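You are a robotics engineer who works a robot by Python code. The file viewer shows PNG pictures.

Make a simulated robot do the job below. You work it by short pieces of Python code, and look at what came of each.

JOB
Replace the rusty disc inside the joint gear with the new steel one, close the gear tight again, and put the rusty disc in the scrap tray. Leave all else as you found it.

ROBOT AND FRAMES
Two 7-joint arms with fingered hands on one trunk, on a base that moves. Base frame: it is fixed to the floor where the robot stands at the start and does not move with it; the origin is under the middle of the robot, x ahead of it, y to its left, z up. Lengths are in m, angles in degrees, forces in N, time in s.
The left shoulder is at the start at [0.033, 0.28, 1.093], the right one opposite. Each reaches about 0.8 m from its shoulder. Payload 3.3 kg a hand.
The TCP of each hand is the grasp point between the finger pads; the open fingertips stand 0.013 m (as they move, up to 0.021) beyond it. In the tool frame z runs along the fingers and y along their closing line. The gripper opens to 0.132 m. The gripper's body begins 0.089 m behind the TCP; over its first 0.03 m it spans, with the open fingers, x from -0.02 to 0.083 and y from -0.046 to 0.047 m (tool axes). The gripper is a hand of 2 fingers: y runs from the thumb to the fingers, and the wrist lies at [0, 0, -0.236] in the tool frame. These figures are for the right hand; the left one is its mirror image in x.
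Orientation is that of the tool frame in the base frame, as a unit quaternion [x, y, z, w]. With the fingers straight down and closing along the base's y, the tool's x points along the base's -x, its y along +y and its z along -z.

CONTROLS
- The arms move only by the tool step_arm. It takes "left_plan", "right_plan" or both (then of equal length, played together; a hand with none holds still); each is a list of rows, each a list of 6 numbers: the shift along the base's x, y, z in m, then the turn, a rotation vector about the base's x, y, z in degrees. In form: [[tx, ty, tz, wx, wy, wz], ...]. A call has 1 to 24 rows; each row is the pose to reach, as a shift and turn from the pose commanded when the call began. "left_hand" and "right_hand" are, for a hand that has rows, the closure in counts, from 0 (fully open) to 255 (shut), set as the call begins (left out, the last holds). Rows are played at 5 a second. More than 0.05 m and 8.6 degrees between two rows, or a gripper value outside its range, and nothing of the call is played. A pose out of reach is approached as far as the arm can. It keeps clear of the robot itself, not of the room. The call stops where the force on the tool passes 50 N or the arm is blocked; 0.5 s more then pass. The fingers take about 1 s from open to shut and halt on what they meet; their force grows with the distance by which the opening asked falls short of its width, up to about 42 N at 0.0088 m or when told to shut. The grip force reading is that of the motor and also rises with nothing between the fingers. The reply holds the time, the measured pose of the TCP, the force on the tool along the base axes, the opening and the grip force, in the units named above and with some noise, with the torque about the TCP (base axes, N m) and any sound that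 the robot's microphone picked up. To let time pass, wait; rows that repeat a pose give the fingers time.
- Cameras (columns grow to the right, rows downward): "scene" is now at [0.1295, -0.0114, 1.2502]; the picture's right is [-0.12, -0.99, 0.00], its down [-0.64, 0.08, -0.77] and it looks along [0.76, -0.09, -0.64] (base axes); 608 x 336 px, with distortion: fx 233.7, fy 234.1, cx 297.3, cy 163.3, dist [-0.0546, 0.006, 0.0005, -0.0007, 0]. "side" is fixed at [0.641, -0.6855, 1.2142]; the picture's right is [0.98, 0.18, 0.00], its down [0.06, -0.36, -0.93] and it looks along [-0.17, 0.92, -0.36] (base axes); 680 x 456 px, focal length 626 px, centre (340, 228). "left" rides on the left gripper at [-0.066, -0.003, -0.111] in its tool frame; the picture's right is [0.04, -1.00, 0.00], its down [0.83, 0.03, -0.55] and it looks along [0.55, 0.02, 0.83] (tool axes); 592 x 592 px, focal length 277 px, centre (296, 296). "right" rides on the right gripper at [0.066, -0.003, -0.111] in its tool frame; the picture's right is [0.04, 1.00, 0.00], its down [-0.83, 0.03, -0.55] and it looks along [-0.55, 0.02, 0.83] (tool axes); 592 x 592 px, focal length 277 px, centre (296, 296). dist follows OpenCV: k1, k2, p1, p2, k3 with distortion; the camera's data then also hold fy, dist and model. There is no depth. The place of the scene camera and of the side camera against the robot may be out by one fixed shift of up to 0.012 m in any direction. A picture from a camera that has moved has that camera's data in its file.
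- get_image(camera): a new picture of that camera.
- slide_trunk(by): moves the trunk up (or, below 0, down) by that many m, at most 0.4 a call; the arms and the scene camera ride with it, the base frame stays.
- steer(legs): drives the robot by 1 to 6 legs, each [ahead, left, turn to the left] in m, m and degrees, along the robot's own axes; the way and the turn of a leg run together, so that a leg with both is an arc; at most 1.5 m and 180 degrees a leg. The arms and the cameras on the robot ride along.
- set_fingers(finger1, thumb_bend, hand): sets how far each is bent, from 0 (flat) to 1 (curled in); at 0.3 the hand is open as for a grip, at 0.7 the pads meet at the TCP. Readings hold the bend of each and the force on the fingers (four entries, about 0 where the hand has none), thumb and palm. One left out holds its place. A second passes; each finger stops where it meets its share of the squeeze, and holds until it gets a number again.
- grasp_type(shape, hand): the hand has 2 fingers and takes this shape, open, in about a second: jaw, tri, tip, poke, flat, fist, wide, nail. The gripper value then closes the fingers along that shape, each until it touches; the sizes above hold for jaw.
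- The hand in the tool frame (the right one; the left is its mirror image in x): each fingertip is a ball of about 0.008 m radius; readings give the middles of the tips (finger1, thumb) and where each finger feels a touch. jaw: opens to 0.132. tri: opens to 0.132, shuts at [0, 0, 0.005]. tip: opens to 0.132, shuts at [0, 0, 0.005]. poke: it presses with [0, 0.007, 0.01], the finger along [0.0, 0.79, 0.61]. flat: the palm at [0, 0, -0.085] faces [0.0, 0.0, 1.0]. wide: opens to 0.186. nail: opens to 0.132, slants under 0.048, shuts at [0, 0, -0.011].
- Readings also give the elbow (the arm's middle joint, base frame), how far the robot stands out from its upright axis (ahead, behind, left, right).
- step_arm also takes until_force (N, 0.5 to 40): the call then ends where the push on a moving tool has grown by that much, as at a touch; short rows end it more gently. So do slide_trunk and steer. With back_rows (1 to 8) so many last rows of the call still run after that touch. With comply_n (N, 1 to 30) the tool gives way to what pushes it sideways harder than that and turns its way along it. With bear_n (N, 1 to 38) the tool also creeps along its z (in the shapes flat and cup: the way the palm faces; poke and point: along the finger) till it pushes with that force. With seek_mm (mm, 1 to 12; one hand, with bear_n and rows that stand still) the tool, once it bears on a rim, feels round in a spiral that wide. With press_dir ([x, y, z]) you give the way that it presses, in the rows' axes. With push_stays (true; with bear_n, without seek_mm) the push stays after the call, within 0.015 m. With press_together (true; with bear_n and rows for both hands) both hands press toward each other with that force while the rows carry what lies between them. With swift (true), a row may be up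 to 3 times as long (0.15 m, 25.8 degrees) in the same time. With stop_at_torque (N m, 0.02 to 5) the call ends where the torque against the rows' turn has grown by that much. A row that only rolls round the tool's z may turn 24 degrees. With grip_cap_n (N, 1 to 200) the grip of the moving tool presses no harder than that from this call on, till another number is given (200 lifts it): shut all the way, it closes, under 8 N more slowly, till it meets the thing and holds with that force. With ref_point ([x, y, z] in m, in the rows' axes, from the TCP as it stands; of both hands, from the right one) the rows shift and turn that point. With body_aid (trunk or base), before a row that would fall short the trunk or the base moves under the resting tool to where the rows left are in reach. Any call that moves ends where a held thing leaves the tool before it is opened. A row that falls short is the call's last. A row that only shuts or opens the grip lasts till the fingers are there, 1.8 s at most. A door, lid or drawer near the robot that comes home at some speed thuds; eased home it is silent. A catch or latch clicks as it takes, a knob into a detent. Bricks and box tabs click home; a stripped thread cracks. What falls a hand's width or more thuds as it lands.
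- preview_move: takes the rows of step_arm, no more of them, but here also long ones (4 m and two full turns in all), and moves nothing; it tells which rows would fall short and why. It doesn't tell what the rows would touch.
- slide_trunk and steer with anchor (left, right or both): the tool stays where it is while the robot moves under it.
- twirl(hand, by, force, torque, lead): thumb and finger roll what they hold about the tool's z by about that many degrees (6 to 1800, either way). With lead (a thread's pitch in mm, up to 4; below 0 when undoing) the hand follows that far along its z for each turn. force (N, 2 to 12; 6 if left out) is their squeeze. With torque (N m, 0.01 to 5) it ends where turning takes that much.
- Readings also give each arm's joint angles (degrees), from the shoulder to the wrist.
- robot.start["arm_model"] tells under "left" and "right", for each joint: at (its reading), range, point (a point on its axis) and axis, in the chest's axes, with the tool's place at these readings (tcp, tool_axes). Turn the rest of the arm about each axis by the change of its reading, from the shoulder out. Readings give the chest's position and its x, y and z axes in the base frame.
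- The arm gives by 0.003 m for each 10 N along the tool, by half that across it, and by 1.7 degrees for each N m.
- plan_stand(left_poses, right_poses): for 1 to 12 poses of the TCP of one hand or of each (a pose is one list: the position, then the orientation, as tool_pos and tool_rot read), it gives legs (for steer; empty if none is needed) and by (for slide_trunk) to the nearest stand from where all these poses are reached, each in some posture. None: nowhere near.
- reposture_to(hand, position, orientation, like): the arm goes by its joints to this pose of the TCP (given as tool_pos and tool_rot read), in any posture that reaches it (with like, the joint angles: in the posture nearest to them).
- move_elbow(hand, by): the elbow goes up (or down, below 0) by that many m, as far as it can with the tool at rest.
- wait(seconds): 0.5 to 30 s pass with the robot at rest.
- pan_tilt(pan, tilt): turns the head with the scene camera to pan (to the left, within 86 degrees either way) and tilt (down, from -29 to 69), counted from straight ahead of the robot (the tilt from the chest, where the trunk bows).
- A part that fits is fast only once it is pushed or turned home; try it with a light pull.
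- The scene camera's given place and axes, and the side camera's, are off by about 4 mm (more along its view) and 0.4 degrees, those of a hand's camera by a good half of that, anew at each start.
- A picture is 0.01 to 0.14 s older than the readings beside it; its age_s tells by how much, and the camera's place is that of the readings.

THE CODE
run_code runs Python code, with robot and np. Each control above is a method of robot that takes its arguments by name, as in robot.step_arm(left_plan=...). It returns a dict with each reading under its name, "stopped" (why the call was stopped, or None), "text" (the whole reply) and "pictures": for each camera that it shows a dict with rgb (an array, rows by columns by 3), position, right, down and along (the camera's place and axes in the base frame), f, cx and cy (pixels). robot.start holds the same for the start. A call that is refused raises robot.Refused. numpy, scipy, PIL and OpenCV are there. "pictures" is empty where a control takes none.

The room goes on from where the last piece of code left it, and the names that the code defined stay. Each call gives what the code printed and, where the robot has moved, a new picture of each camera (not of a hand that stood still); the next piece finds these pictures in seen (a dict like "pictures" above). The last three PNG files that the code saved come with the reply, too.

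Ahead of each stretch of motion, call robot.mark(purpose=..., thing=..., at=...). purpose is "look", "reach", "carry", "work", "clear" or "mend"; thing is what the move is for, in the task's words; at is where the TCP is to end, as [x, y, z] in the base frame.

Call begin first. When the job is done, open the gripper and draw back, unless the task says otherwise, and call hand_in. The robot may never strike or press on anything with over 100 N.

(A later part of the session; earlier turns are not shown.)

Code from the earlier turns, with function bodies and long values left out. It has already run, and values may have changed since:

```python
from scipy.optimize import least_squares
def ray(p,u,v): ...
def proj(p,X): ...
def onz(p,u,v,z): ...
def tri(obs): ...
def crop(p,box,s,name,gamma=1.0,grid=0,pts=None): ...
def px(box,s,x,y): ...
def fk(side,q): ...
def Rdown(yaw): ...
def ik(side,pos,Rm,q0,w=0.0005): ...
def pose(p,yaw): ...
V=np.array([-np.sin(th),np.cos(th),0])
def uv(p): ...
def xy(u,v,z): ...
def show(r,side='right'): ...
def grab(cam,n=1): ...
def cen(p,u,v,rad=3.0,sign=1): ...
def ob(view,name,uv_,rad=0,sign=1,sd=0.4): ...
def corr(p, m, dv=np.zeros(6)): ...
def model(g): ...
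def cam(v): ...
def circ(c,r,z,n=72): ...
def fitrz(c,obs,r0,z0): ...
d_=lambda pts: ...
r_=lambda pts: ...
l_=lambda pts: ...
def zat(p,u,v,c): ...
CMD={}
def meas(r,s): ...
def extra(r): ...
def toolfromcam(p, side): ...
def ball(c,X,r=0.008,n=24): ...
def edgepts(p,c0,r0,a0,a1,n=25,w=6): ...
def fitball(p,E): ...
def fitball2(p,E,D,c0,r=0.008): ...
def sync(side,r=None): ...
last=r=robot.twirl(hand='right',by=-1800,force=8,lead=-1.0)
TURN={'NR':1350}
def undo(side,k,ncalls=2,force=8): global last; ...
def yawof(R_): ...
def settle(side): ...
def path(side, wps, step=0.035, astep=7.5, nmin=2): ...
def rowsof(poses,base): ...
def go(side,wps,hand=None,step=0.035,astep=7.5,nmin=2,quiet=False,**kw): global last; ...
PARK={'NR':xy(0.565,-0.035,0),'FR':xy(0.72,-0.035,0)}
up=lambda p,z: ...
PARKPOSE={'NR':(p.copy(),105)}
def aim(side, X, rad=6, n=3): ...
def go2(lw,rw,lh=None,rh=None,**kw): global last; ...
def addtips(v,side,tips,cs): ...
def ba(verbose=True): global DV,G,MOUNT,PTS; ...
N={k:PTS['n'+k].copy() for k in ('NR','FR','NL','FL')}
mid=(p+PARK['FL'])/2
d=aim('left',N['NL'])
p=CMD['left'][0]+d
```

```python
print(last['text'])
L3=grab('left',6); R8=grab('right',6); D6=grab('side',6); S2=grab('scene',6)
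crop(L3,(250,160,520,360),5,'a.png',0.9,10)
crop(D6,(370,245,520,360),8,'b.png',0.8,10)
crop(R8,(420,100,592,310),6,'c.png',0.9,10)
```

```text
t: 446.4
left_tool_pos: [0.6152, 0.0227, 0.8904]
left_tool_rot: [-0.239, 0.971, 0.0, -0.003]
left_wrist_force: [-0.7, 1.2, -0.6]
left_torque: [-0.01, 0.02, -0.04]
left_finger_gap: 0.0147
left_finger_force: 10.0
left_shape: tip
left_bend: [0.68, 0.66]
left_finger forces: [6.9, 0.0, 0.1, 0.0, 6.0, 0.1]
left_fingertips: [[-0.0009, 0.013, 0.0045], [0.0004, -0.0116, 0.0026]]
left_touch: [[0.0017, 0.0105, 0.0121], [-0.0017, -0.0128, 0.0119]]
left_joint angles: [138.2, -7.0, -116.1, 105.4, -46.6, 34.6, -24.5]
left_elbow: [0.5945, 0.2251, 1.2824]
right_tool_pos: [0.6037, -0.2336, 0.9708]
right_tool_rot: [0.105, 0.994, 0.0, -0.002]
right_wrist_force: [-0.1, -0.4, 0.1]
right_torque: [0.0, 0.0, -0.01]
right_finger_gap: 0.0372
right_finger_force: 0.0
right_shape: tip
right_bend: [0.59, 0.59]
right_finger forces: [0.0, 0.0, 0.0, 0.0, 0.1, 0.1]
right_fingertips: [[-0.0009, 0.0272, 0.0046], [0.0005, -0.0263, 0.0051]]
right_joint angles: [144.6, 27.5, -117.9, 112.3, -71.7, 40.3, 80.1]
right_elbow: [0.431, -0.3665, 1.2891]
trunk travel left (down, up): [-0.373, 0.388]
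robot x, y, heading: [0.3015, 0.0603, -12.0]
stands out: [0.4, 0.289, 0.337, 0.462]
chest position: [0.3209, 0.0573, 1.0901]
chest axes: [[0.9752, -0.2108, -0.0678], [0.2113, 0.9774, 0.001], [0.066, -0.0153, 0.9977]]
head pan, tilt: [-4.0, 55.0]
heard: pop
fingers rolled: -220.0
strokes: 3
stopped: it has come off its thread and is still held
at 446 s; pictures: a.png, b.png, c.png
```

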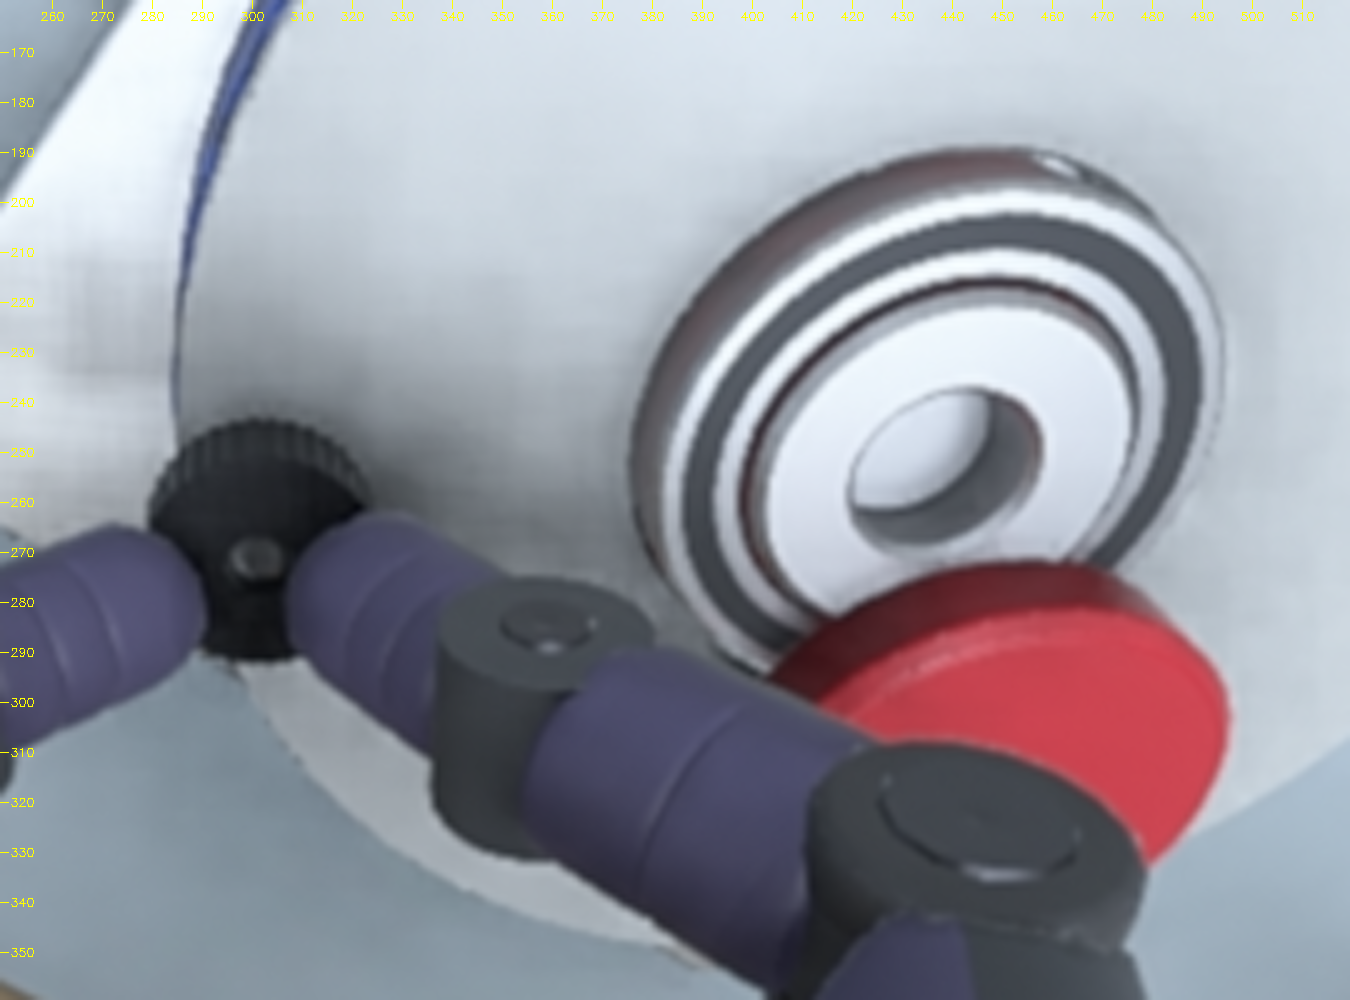

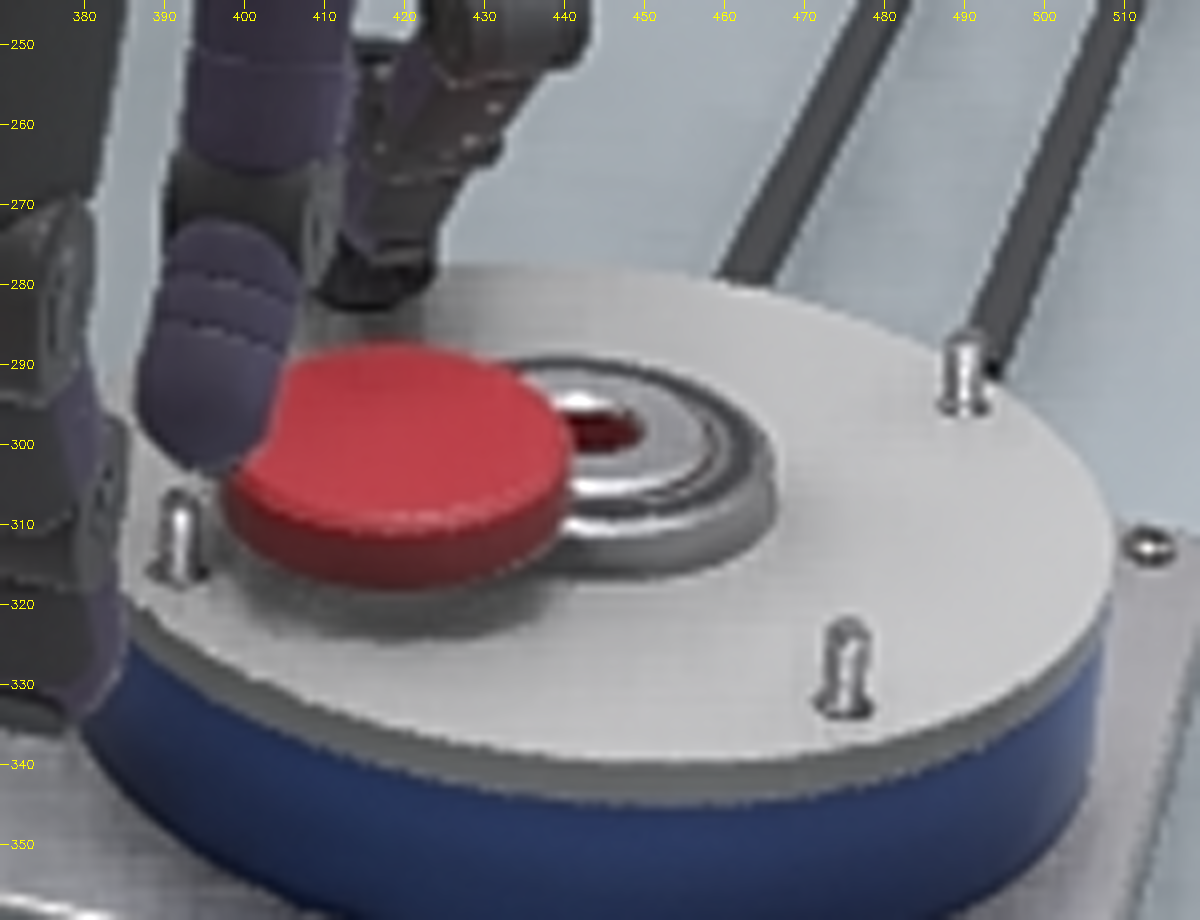

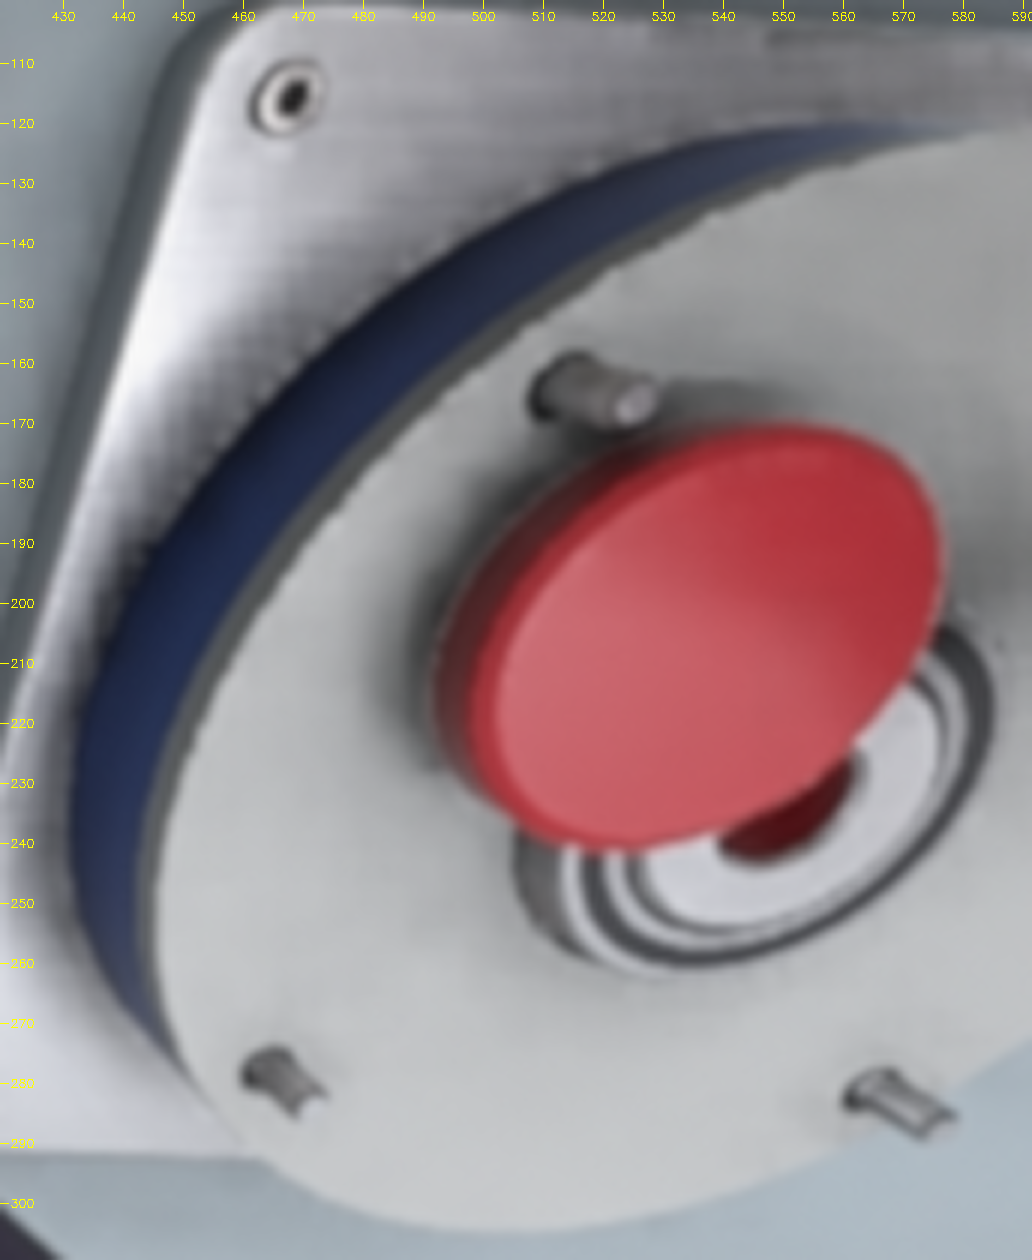

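```python
cR=corr(R8,MOUNT['right']); cD=corr(D6,MOUNT['side'],DV['D0']); cL=corr(L3,MOUNT['left']); cS=corr(S2,MOUNT['scene'],DV['S1'])
def fitcirc(obs,x0,fixr=None,tilt=False):
    def f(x):
        n=np.array([x[4],x[5],1.]) if tilt else np.array([0,0,1.]); n/=np.linalg.norm(n); r=[]
        for p,u,v in obs:
            o,d=ray(p,u,v); X=o+d*((x[:3]-o)@n)/(d@n); r.append(np.linalg.norm(X-x[:3])-(fixr or x[3]))
        return np.array(r)*1000
    s=least_squares(f,list(x0)+([0,0] if tilt else []),x_scale=1e-3); return s.x,np.round(s.fun,1)
o=[(cR,*px((420,100),6,x,y)) for x,y in [(780,425),(945,560),(860,745),(620,851),(478,720),(600,515)]]+[(cD,*px((370,245),8,x,y)) for x,y in [(390,343),(570,440),(410,528),(260,490)]]
print(fitcirc(o,(0.62,-0.06,0.887,0.024),tilt=True))
o=[(cL,*px((250,160),5,x,y)) for x,y in [(965,386),(1044,450),(910,548),(848,490),(890,415),(1000,520)]]+[(cD,*px((370,245),8,x,y)) for x,y in [(642,430),(600,452),(590,411)]]
print('bore',fitcirc(o,(0.65,-0.035,0.875,0.007)))
o=[(cL,*px((250,160),5,x,y)) for x,y in [(990,213),(1204,380),(682,500),(760,320),(1150,520),(740,640)]]+[(cD,*px((370,245),8,x,y)) for x,y in [(755,465),(630,519),(570,358)]]
print('seal outer',fitcirc(o,(0.65,-0.035,0.875,0.024)))
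o=[(cL,*px((250,160),5,x,y)) for x,y in [(990,288),(1140,410),(755,500),(820,370)]]
print('hub',fitrz(np.array([G[0],G[1],0]),o,0.017,0.875))
print(N['NL'])
```

```text
(array([ 0.6241, -0.0593,  0.8854,  0.0248, -0.0071, -0.0568]), array([ 0.9, -1. ,  0.2, -0.4, -0.3, -0. ,  0.3,  0.5,  0.3, -0.5]))
bore (array([ 0.6522, -0.0357,  0.8759,  0.0082]), array([ 0.8,  1.2,  0.1,  0.7,  0.8,  0.7, -0.6, -1.9, -1.7]))
seal outer (array([ 0.652 , -0.0351,  0.8748,  0.0245]), array([ 0. ,  0.3, -0.6,  0.3, -0.3,  0.2, -0.4,  0.3,  0.2]))
hub (array([0.0182, 0.8782]), array([ 1., -0., -1., -0.]))
[0.6158 0.0207 0.8787]
at 446 s; pictures: none, as the robot has not moved
```

```python
p=settle('left'); print(p)
robot.mark(purpose='mend',thing='near left thumb nut: grip anew',at=list(map(float,up(N['NL'],0.8815))))
d=aim('left',N['NL'],rad=4)
p=p+d
r=go('left',[(up(p,0.8915),27.7)],hand=188,nmin=2,quiet=True)
r=go('left',[(up(p,0.8815),27.7)],step=0.005)
robot.mark(purpose='work',thing='near left thumb nut: undo',at=list(map(float,up(p,0.889))))
last=r=robot.twirl(hand='left',by=-360,force=10,lead=-1.0); show(r,'left'); print(extra(r)); TURN['NL']+=-r['fingers rolled']
L4=grab('left',4); crop(L4,(245,225,355,325),8,'a.png',0.6,10)
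```

```text
[0.6155 0.0222 0.8906]
aim (297.66405045069746, 271.5230832505055) [0.1 0.7 0. ]
t 449.2 stopped None
left pos [0.6151 0.024  0.8802] rpy [-0.2  0.1 27.7] F [0.0, 0.3, 0.4] T [0.0, -0.01, 0.02] gap 0.034 grip 0.1
   q [137.0, -7.2, -116.5, 106.6, -46.5, 32.2, -23.8] tips [[-0.0002, 0.0245, 0.0053], [0.0, -0.0263, 0.005]] ff [0.0, 0.1, 0.1, 0.0, 0.1, 0.0]
   err mm [-0.5  1.1 -1.3] ["left joints allow a turn about the tool's z of: [160.0, -200.0]"]
t 473.4 stopped None
left pos [0.6165 0.0199 0.8833] rpy [  -0.2   -0.5 -152.1] F [-0.5, 0.2, -0.3] T [-0.03, 0.01, 0.01] gap 0.0301 grip 0.1
   q [115.9, -3.7, -91.3, 99.6, -83.1, 21.5, 144.4] tips [[0.0004, 0.0221, 0.0052], [-0.0008, -0.0226, 0.0044]] ff [0.0, 0.0, 0.0, 0.0, 0.0, 0.1]
['fingers rolled: -360.0', 'strokes: 3']
at 473 s; pictures: scene, left, side, a.png
```

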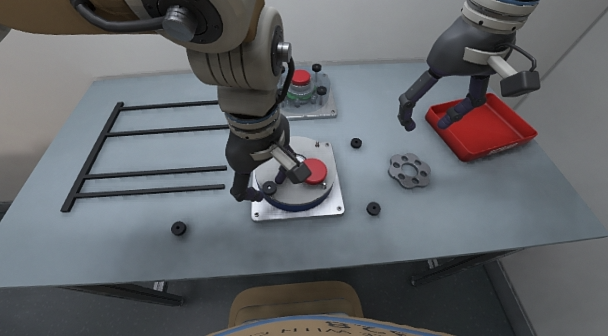

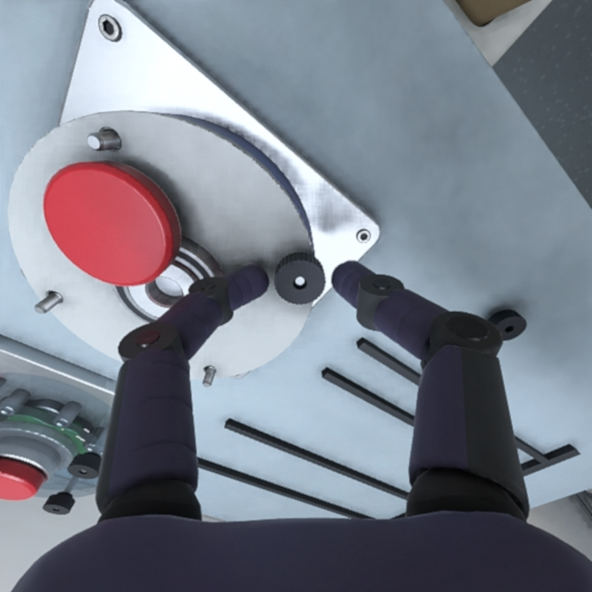

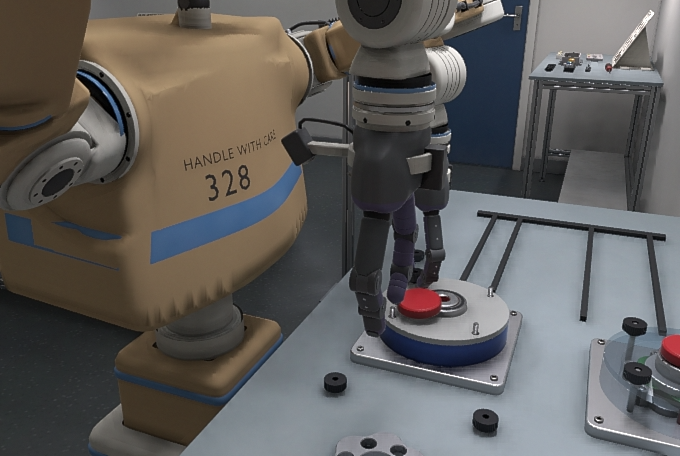

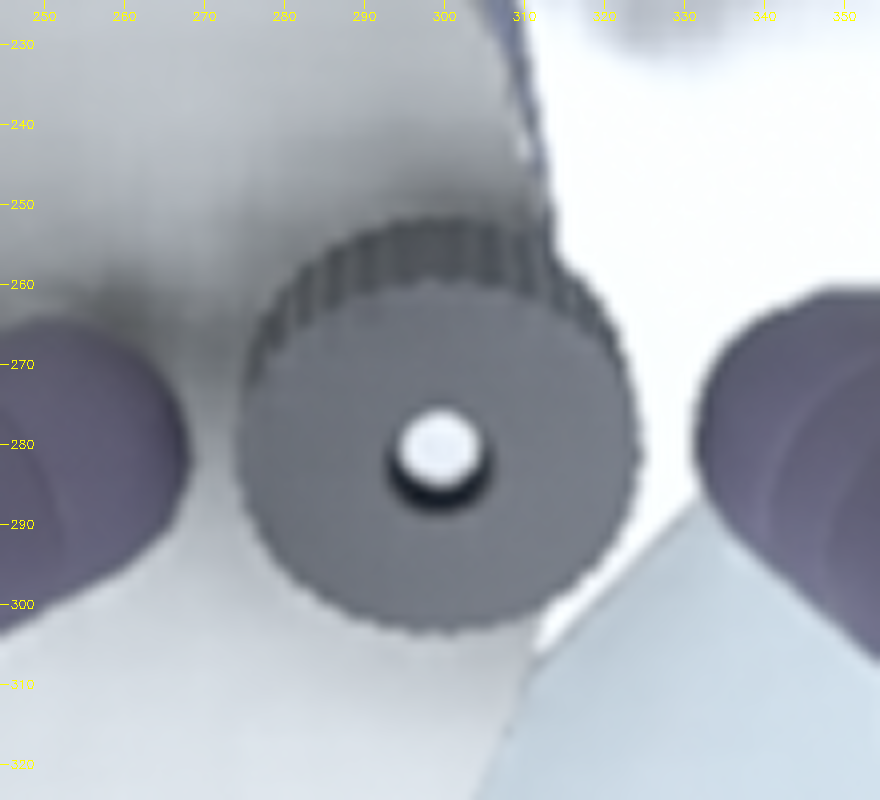

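```python
undo('left','NL',3,force=10)
```

```text
t 542.9 stopped it has come off its thread and is still held
left pos [0.6149 0.0213 0.8875] rpy [  -0.4   -0.5 -152. ] F [0.1, 0.0, -0.5] T [-0.02, 0.0, 0.0] gap 0.0194 grip 9.7
   q [121.1, -3.7, -95.0, 100.5, -77.7, 25.8, 146.1] tips [[0.0002, 0.0163, 0.0037], [-0.0002, -0.0177, 0.0046]] ff [9.1, 0.0, 0.0, 0.0, 9.0, 0.1]
['fingers rolled: -900.0', 'strokes: 6', 'stopped: it has come off its thread and is still held'] total 1480.0 46
at 543 s; pictures: scene, left, side
```

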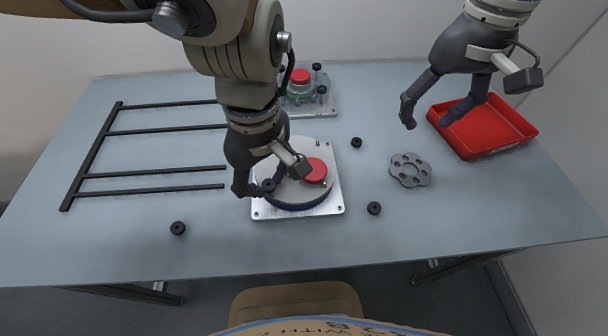

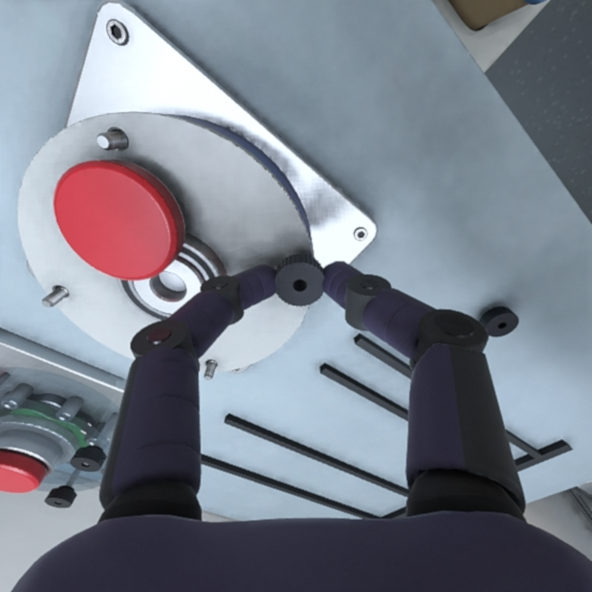

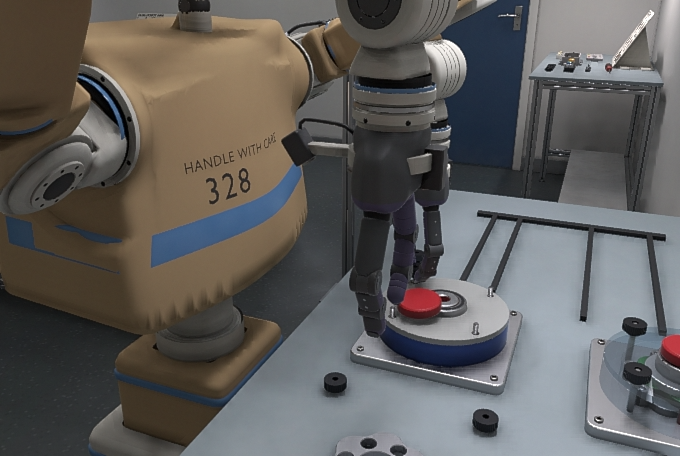

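```python
p=settle('left'); print(p)
robot.mark(purpose='carry',thing='near left thumb nut',at=list(map(float,up(PARK['NL'],0.835))))
mid=(p+PARK['NL'])/2
r=go('left',[(up(p,0.903),None,0.008),(up(mid,0.908),170),(up(PARK['NL'],0.88),130),(up(PARK['NL'],0.842),105,0.02)],grip_cap_n=12)
r=go('left',[(up(PARK['NL'],0.830),None)],step=0.002,until_force=2.5)
```

```text
[0.615  0.0203 0.8879]
t 547.1 stopped None
left pos [0.596  0.1247 0.8417] rpy [  0.3   0.2 105.1] F [-1.2, 0.3, 0.3] T [-0.02, 0.01, -0.02] gap 0.0195 grip 11.8
   q [124.4, 12.0, -106.0, 130.5, -63.3, 16.7, 55.6] tips [[0.0002, 0.0163, 0.0037], [0.0, -0.0176, 0.0044]] ff [10.5, 0.0, 0.0, 0.0, 10.5, 0.0]
   err mm [ 1.5  3.6 -0.3] ["left joints allow a turn about the tool's z of: [230.0, -110.0]"]
t 549.0 stopped stopped in row 7 (left hand): the force on the tool changed by as much as was asked; the commanded pose now lies on the row's line, as far along as the tool got
left pos [0.5943 0.1229 0.8358] rpy [  0.4   0.3 105.2] F [0.1, -0.2, 0.3] T [0.02, -0.02, 0.02] gap 0.0195 grip 12.2
   q [123.1, 11.5, -106.7, 130.5, -63.2, 15.0, 55.9] tips [[0.0002, 0.0163, 0.0037], [0.0, -0.0176, 0.0044]] ff [11.3, 0.0, 0.0, 0.0, 11.7, 0.1]
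   err mm [-0.2  1.8  5.8] ["left joints allow a turn about the tool's z of: [230.0, -110.0]", "stopped in row 7 (left hand): the force on the tool changed by as much as was asked; the commanded pose now lies on the row's line, as far along as the tool got"]
at 549 s; pictures: scene, left, side
```

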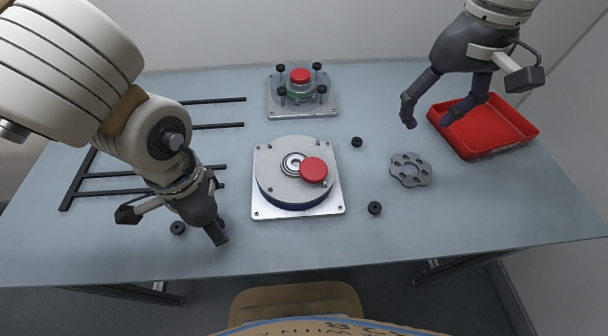

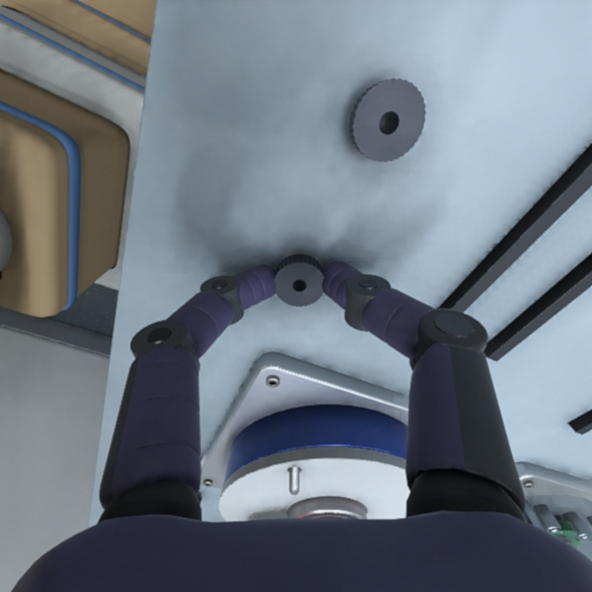

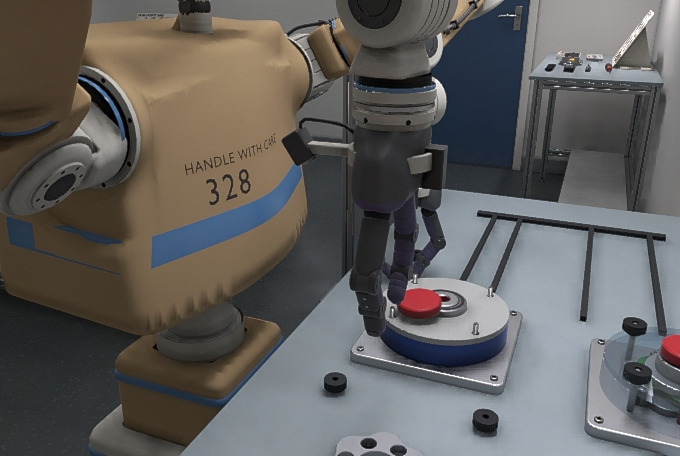

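```python
p=settle('left'); PARKPOSE['NL']=(p.copy(),105); print(p)
robot.mark(purpose='clear',thing='near left thumb nut',at=list(map(float,up(p,0.87))))
r=go('left',[(p,None)],hand=181,nmin=2,quiet=True)
CAP=np.array([0.6241,-0.0593,0.8854])
LSTAND=xy(0.64,0.31,0.955)
robot.mark(purpose='mend',thing='red cap lying on the cover',at=list(map(float,CAP)))
print(sync('right'))
r=go2([(up(p,0.86),100,0.015),(up((p+LSTAND)/2,0.93),50),(LSTAND,-12.2)],[(up(CAP,0.95)-0.03*V,30),(up(CAP,0.93),42,0.02),(up(CAP,0.912),42,0.01)],rh=128)
R9=grab('right',6); D7=grab('side',4)
crop(R9,(215,160,395,320),6,'a.png',0.9,10)
```

```text
[0.5949 0.1228 0.8358]
(array([ 0.6028, -0.2334,  0.9706]), array([ 0.6038, -0.2332,  0.9709]))
t 555.7 stopped None
left pos [0.6918 0.1655 0.9537] rpy [ -0.2  -0.  -12.3] F [0.5, 0.3, -0.1] T [-0.04, 0.0, -0.02] gap 0.0371 grip 0.0
   q [143.5, 20.9, -117.1, 111.2, -66.0, 39.8, -92.2] tips [[0.0002, 0.0261, 0.0062], [-0.0002, -0.0276, 0.0047]] ff [0.1, 0.1, 0.1, 0.0, 0.0, 0.1]
right pos [ 0.6245 -0.0607  0.9117] rpy [-0.3  0.2 42.3] F [0.6, -0.1, 0.0] T [-0.01, 0.0, -0.01] gap 0.0648 grip 0.0
   q [136.7, -1.3, -111.9, 102.0, -58.5, 37.0, 50.9] tips [[-0.0004, 0.0406, 0.0044], [-0.0001, -0.0401, 0.0052]] ff [0.0, 0.0, 0.0, 0.1, 0.1, 0.1]
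["left joints allow a turn about the tool's z of: [80.0, -260.0]", "right joints allow a turn about the tool's z of: [130.0, -240.0]"]
at 556 s; pictures: scene, right, left, side, a.png
```

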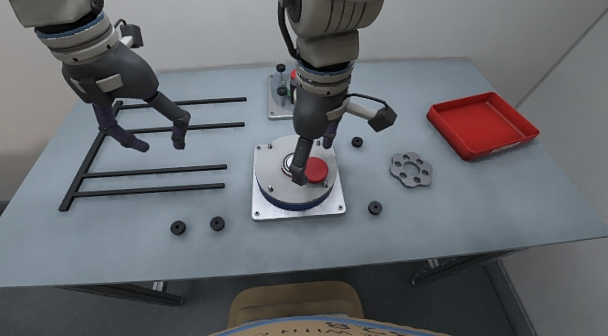

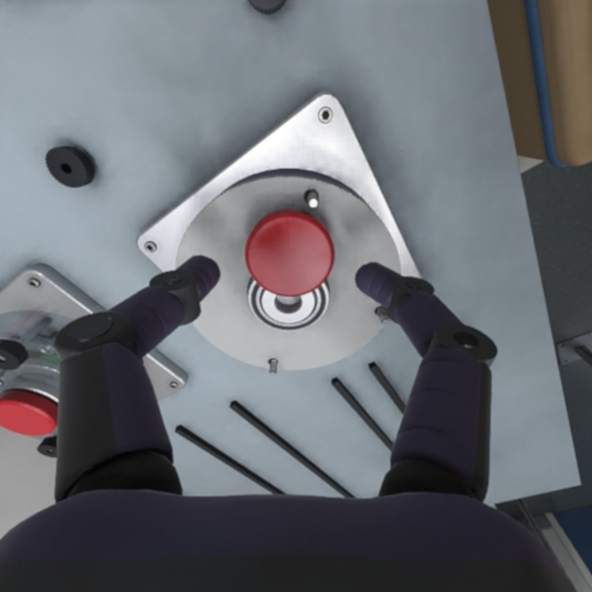

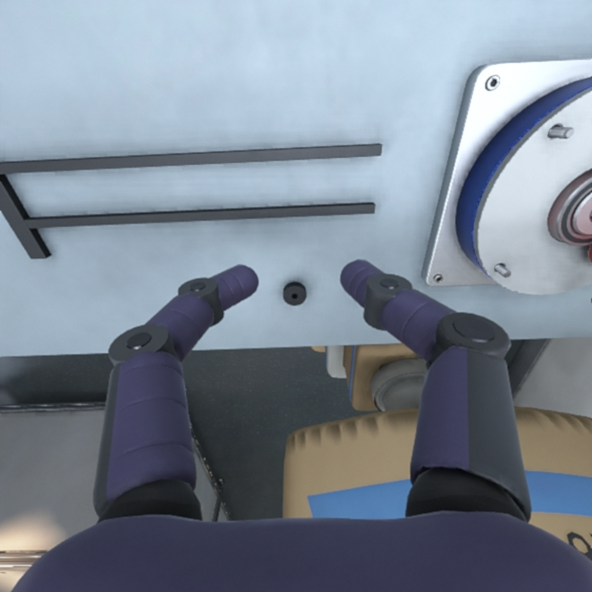

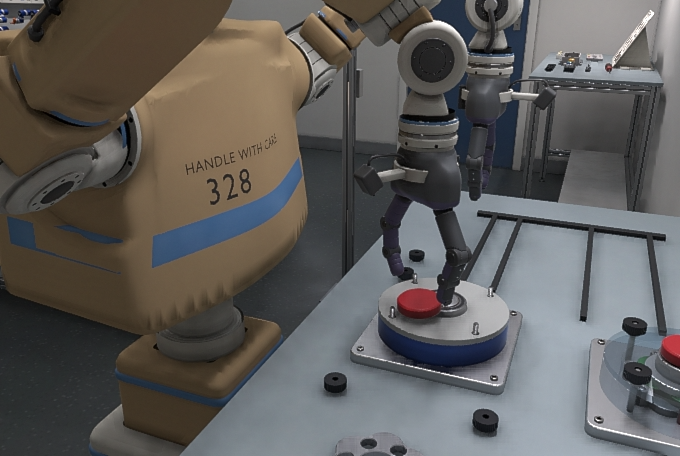

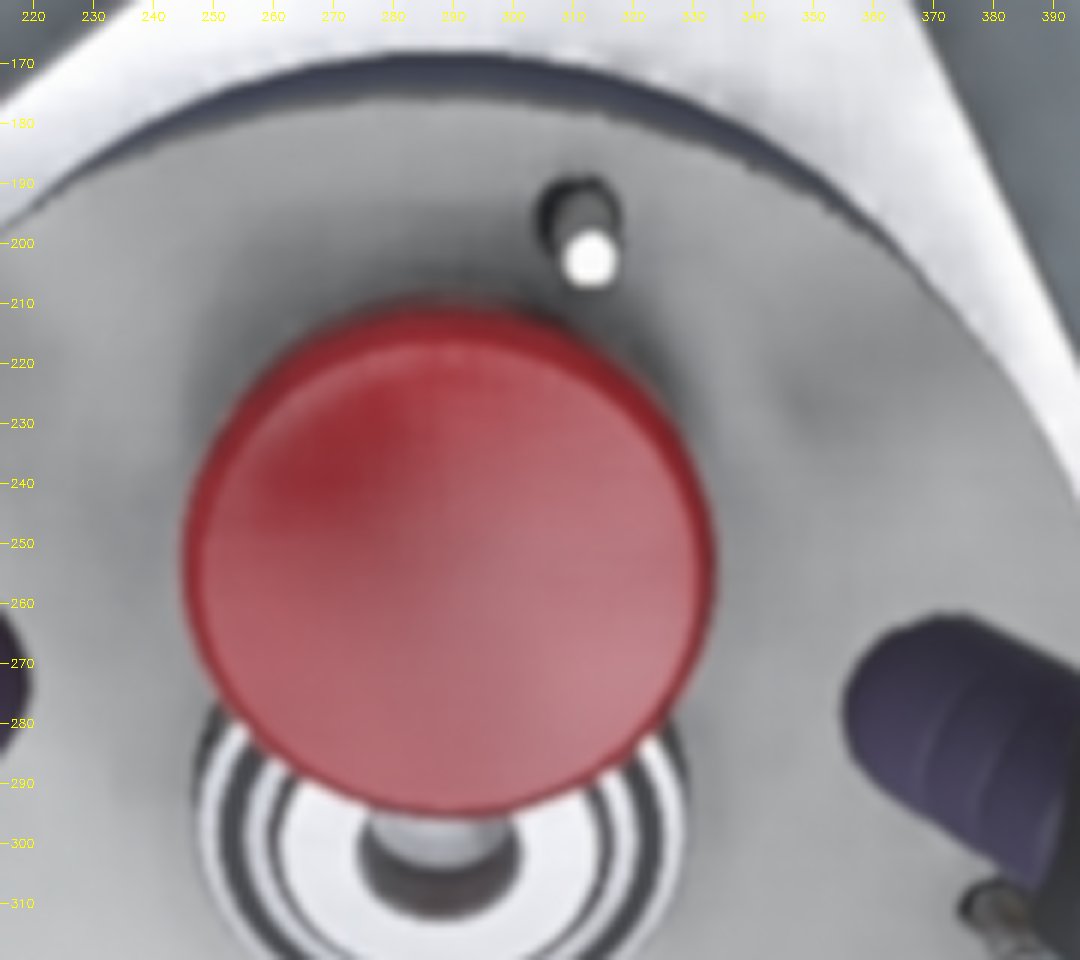

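```python
c=corr(R9,MOUNT['right']); tp,_=toolfromcam(R9,'right')
o=[(c,*px((215,160),6,x,y)) for x,y in [(180,560),(717,570),(450,819),(250,735),(650,735)]]
f=lambda x:[(np.hypot(*(onz(p,u,v,0.884)[:2]-x[:2]))-x[2])*1000 for p,u,v in o]
s=least_squares(f,[0.624,-0.06,0.0245],x_scale=1e-3); print(s.x,s.fun,tp)
sync('right')
d=np.r_[s.x[:2]-tp[:2],0]; p=CMD['right'][0]+d; print(d)
r=go('right',[(up(p,0.897),None),(up(p,0.8848),None)],step=0.01)
r=go('right',[(up(p,0.8848),None)],hand=255,nmin=2,grip_cap_n=12)
```

```text
[ 0.6241 -0.0589  0.0247] [ 0.0059  0.0657  0.1317 -0.0646 -0.1388] [ 0.6227 -0.0605  0.9116]
[0.0014 0.0015 0.    ]
t 556.9 stopped None
right pos [ 0.6251 -0.0587  0.8835] rpy [-0.3  0.2 42.3] F [-0.1, -0.4, 0.0] T [0.01, -0.02, -0.04] gap 0.0648 grip 0.0
   q [132.9, -2.3, -113.1, 102.6, -57.5, 32.7, 51.9] tips [[-0.0004, 0.0406, 0.0044], [-0.0001, -0.0401, 0.0052]] ff [0.1, 0.1, 0.1, 0.0, 0.0, 0.1]
   err mm [ 0.1  0.3 -1.3] ["right joints allow a turn about the tool's z of: [130.0, -240.0]"]
t 558.5 stopped None
right pos [ 0.6252 -0.059   0.8834] rpy [-0.3  0.2 42.3] F [0.5, 0.0, -0.3] T [0.0, -0.04, 0.01] gap 0.0446 grip 12.6
   q [132.9, -2.2, -113.1, 102.7, -57.5, 32.6, 51.9] tips [[-0.0001, 0.0316, 0.0053], [-0.0007, -0.0301, 0.0051]] ff [11.1, 0.0, 0.1, 0.1, 11.0, 0.0]
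   err mm [ 0.2  0.  -1.4] ["right joints allow a turn about the tool's z of: [130.0, -240.0]"]
at 559 s; pictures: scene, right, side
```

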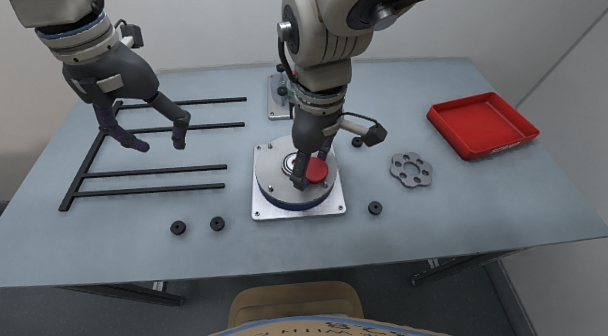

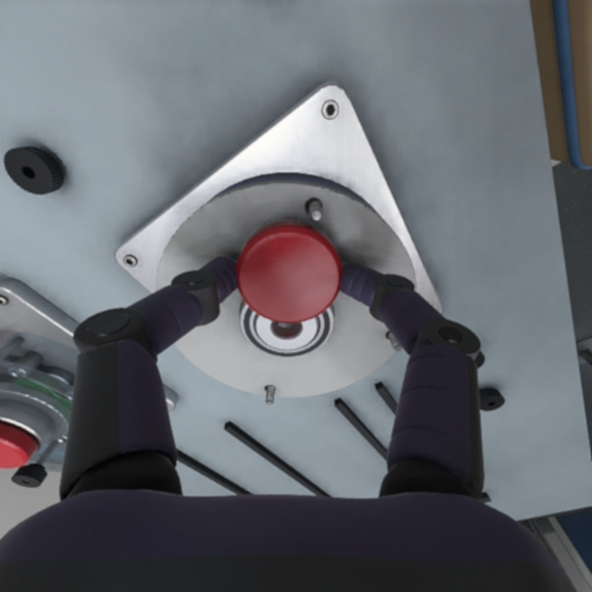

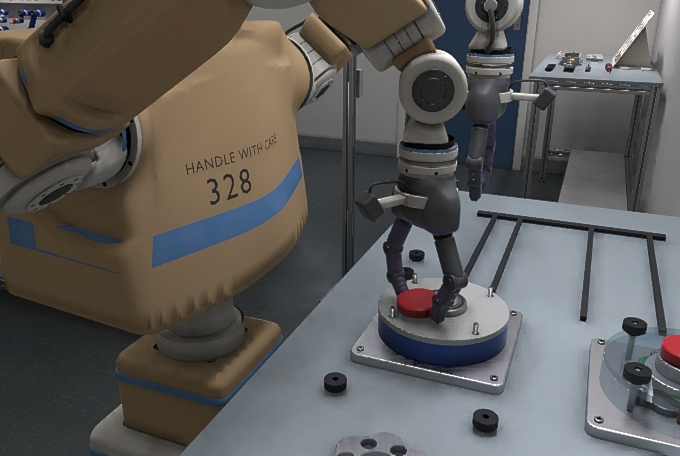

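```python
PARK['cap']=xy(0.765,-0.125,0)
p=settle('right'); print(p)
robot.mark(purpose='carry',thing='red cap',at=list(map(float,up(PARK['cap'],0.839))))
mid=(p+PARK['cap'])/2
r=go('right',[(up(p,0.91),None,0.012),(up(mid,0.92),20),(up(PARK['cap'],0.885),-5),(up(PARK['cap'],0.848),-12.2,0.02)])
D8=grab('side',4); crop(D8,(440,380,680,456),5,'a.png',0.8,10)
r=go('right',[(up(PARK['cap'],0.834),None)],step=0.002,until_force=2.5)
```

```text
[ 0.6248 -0.0584  0.8835]
t 562.5 stopped None
right pos [ 0.7205 -0.285   0.8504] rpy [ -0.    0.1 -12. ] F [-0.5, 0.3, 0.1] T [0.0, 0.02, -0.03] gap 0.0443 grip 12.4
   q [123.0, 17.8, -130.6, 79.3, -64.6, 32.5, 58.7] tips [[-0.0001, 0.0316, 0.0053], [-0.0007, -0.0301, 0.0051]] ff [11.0, 0.0, 0.1, 0.0, 11.0, 0.0]
   err mm [-0.3  0.1  2.4] ["right joints allow a turn about the tool's z of: [120.0, -240.0]"]
t 565.0 stopped stopped in row 9 (right hand): the force on the tool changed by as much as was asked; the commanded pose now lies on the row's line, as far along as the tool got
right pos [ 0.7212 -0.2872  0.8373] rpy [ -0.    0.1 -12. ] F [0.6, -0.4, 1.5] T [0.01, -0.01, -0.01] gap 0.0443 grip 11.5
   q [119.9, 18.8, -127.5, 78.4, -66.8, 29.4, 57.3] tips [[-0.0001, 0.0316, 0.0053], [-0.0007, -0.0301, 0.0051]] ff [11.1, 0.0, 0.0, 0.0, 11.3, 0.0]
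   err mm [ 0.4 -2.1  3.3] ["right joints allow a turn about the tool's z of: [120.0, -240.0]", "stopped in row 9 (right hand): the force on the tool changed by as much as was asked; the commanded pose now lies on the row's line, as far along as the tool got"]
at 565 s; pictures: scene, right, side, a.png
```

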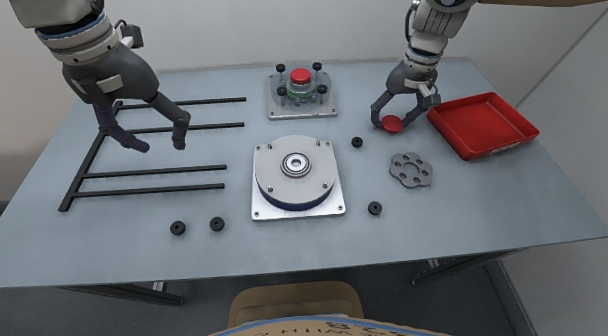

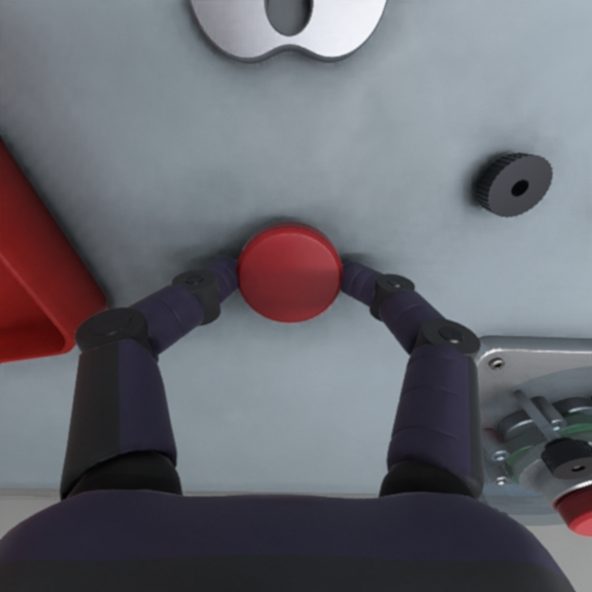

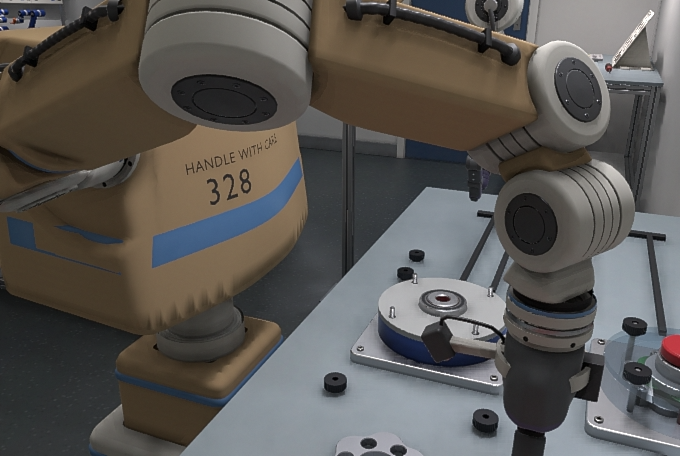

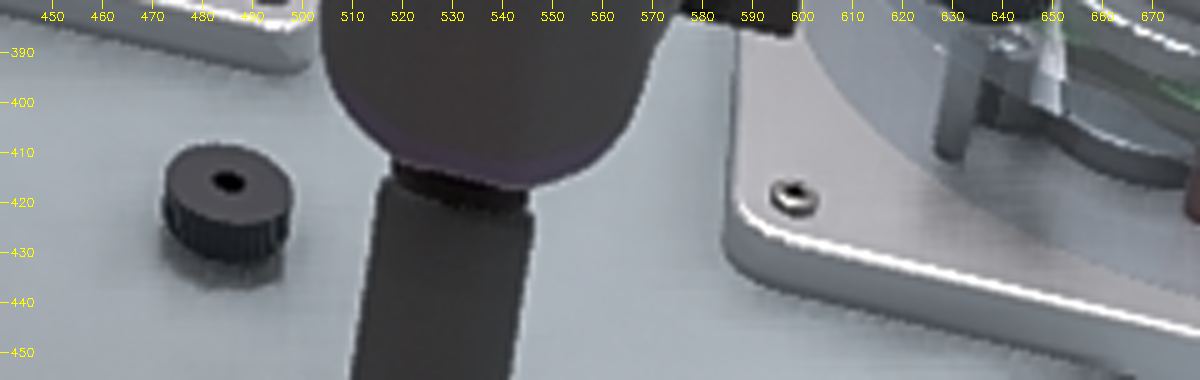

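```python
p=settle('right'); PARKPOSE['cap']=(p.copy(),-12.2); print(p)
R10=grab('right',4)
robot.mark(purpose='clear',thing='red cap',at=list(map(float,up(p,0.96))))
r=go('right',[(p,None)],hand=130,nmin=2,quiet=True)
GC=np.array([G[0],G[1],0.])
print(sync('left'))
rows=rowsof(path('left',[(up(GC,0.94),-12.2),(up(GC,0.88),-12.2)]),CMD['left'])
print(robot.preview_move(left_plan=rows)['text'])
robot.mark(purpose='reach',thing='bearing and cover of the joint gear',at=list(map(float,up(GC,0.88))))
RSTAND=xy(0.73,-0.13,0.96)
r=go2([(up(GC,0.94)+0.03*V,-12.2),(up(GC,0.925),-12.2,0.02),(up(GC,0.905),-12.2,0.01)],[(up(p,0.87),-12.2,0.015),(RSTAND,-12.2)],lh=124)
L5=grab('left',6)
crop(L5,(165,150,435,410),4,'a.png',1,10)
```

```text
[ 0.7208 -0.2862  0.8367]
(array([0.6932, 0.1659, 0.9535]), array([0.6913, 0.1646, 0.9528]))
left hand would fall short: row 8, 9, 10 (row 8: the arm would meet the robot's body; short by 0.019 m and 0.0 degrees; the last pose is in reach with the trunk moved by 0.05 m; with body_aid the robot looks for a place from which the rows are in reach)
left fingertips at the last pose, as now bent (base frame): [[0.657, -0.007, 0.874], [0.646, -0.06, 0.875]]
t 568.8 stopped None
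left pos [ 0.6546 -0.0195  0.9323] rpy [ -0.2  -0.  -12.3] F [-0.5, -0.5, -0.1] T [-0.02, 0.03, -0.01] gap 0.0672 grip 0.1
   q [136.0, -12.8, -111.0, 81.9, -64.0, 44.5, -82.4] tips [[0.0008, 0.0412, 0.006], [0.001, -0.0407, 0.0046]] ff [0.0, 0.0, 0.0, 0.0, 0.0, 0.1]
right pos [ 0.704  -0.2857  0.9175] rpy [  0.1   0.1 -12. ] F [0.0, -0.2, 0.7] T [-0.01, 0.0, -0.01] gap 0.0645 grip 0.1
   q [130.2, 19.7, -125.0, 80.5, -75.3, 36.7, 54.9] tips [[-0.0003, 0.0408, 0.0051], [-0.0013, -0.0413, 0.0043]] ff [0.0, 0.1, 0.0, 0.0, 0.0, 0.0]
["left hand out of reach, approached as far as the arm can: row 8 (row 8: the arm would meet the robot's body; short by 0.012 m and 0.0 degrees)", "left joints allow a turn about the tool's z of: [110.0, -260.0]", "right joints allow a turn about the tool's z of: [120.0, -240.0]"]
at 569 s; pictures: scene, right, left, side, a.png
```

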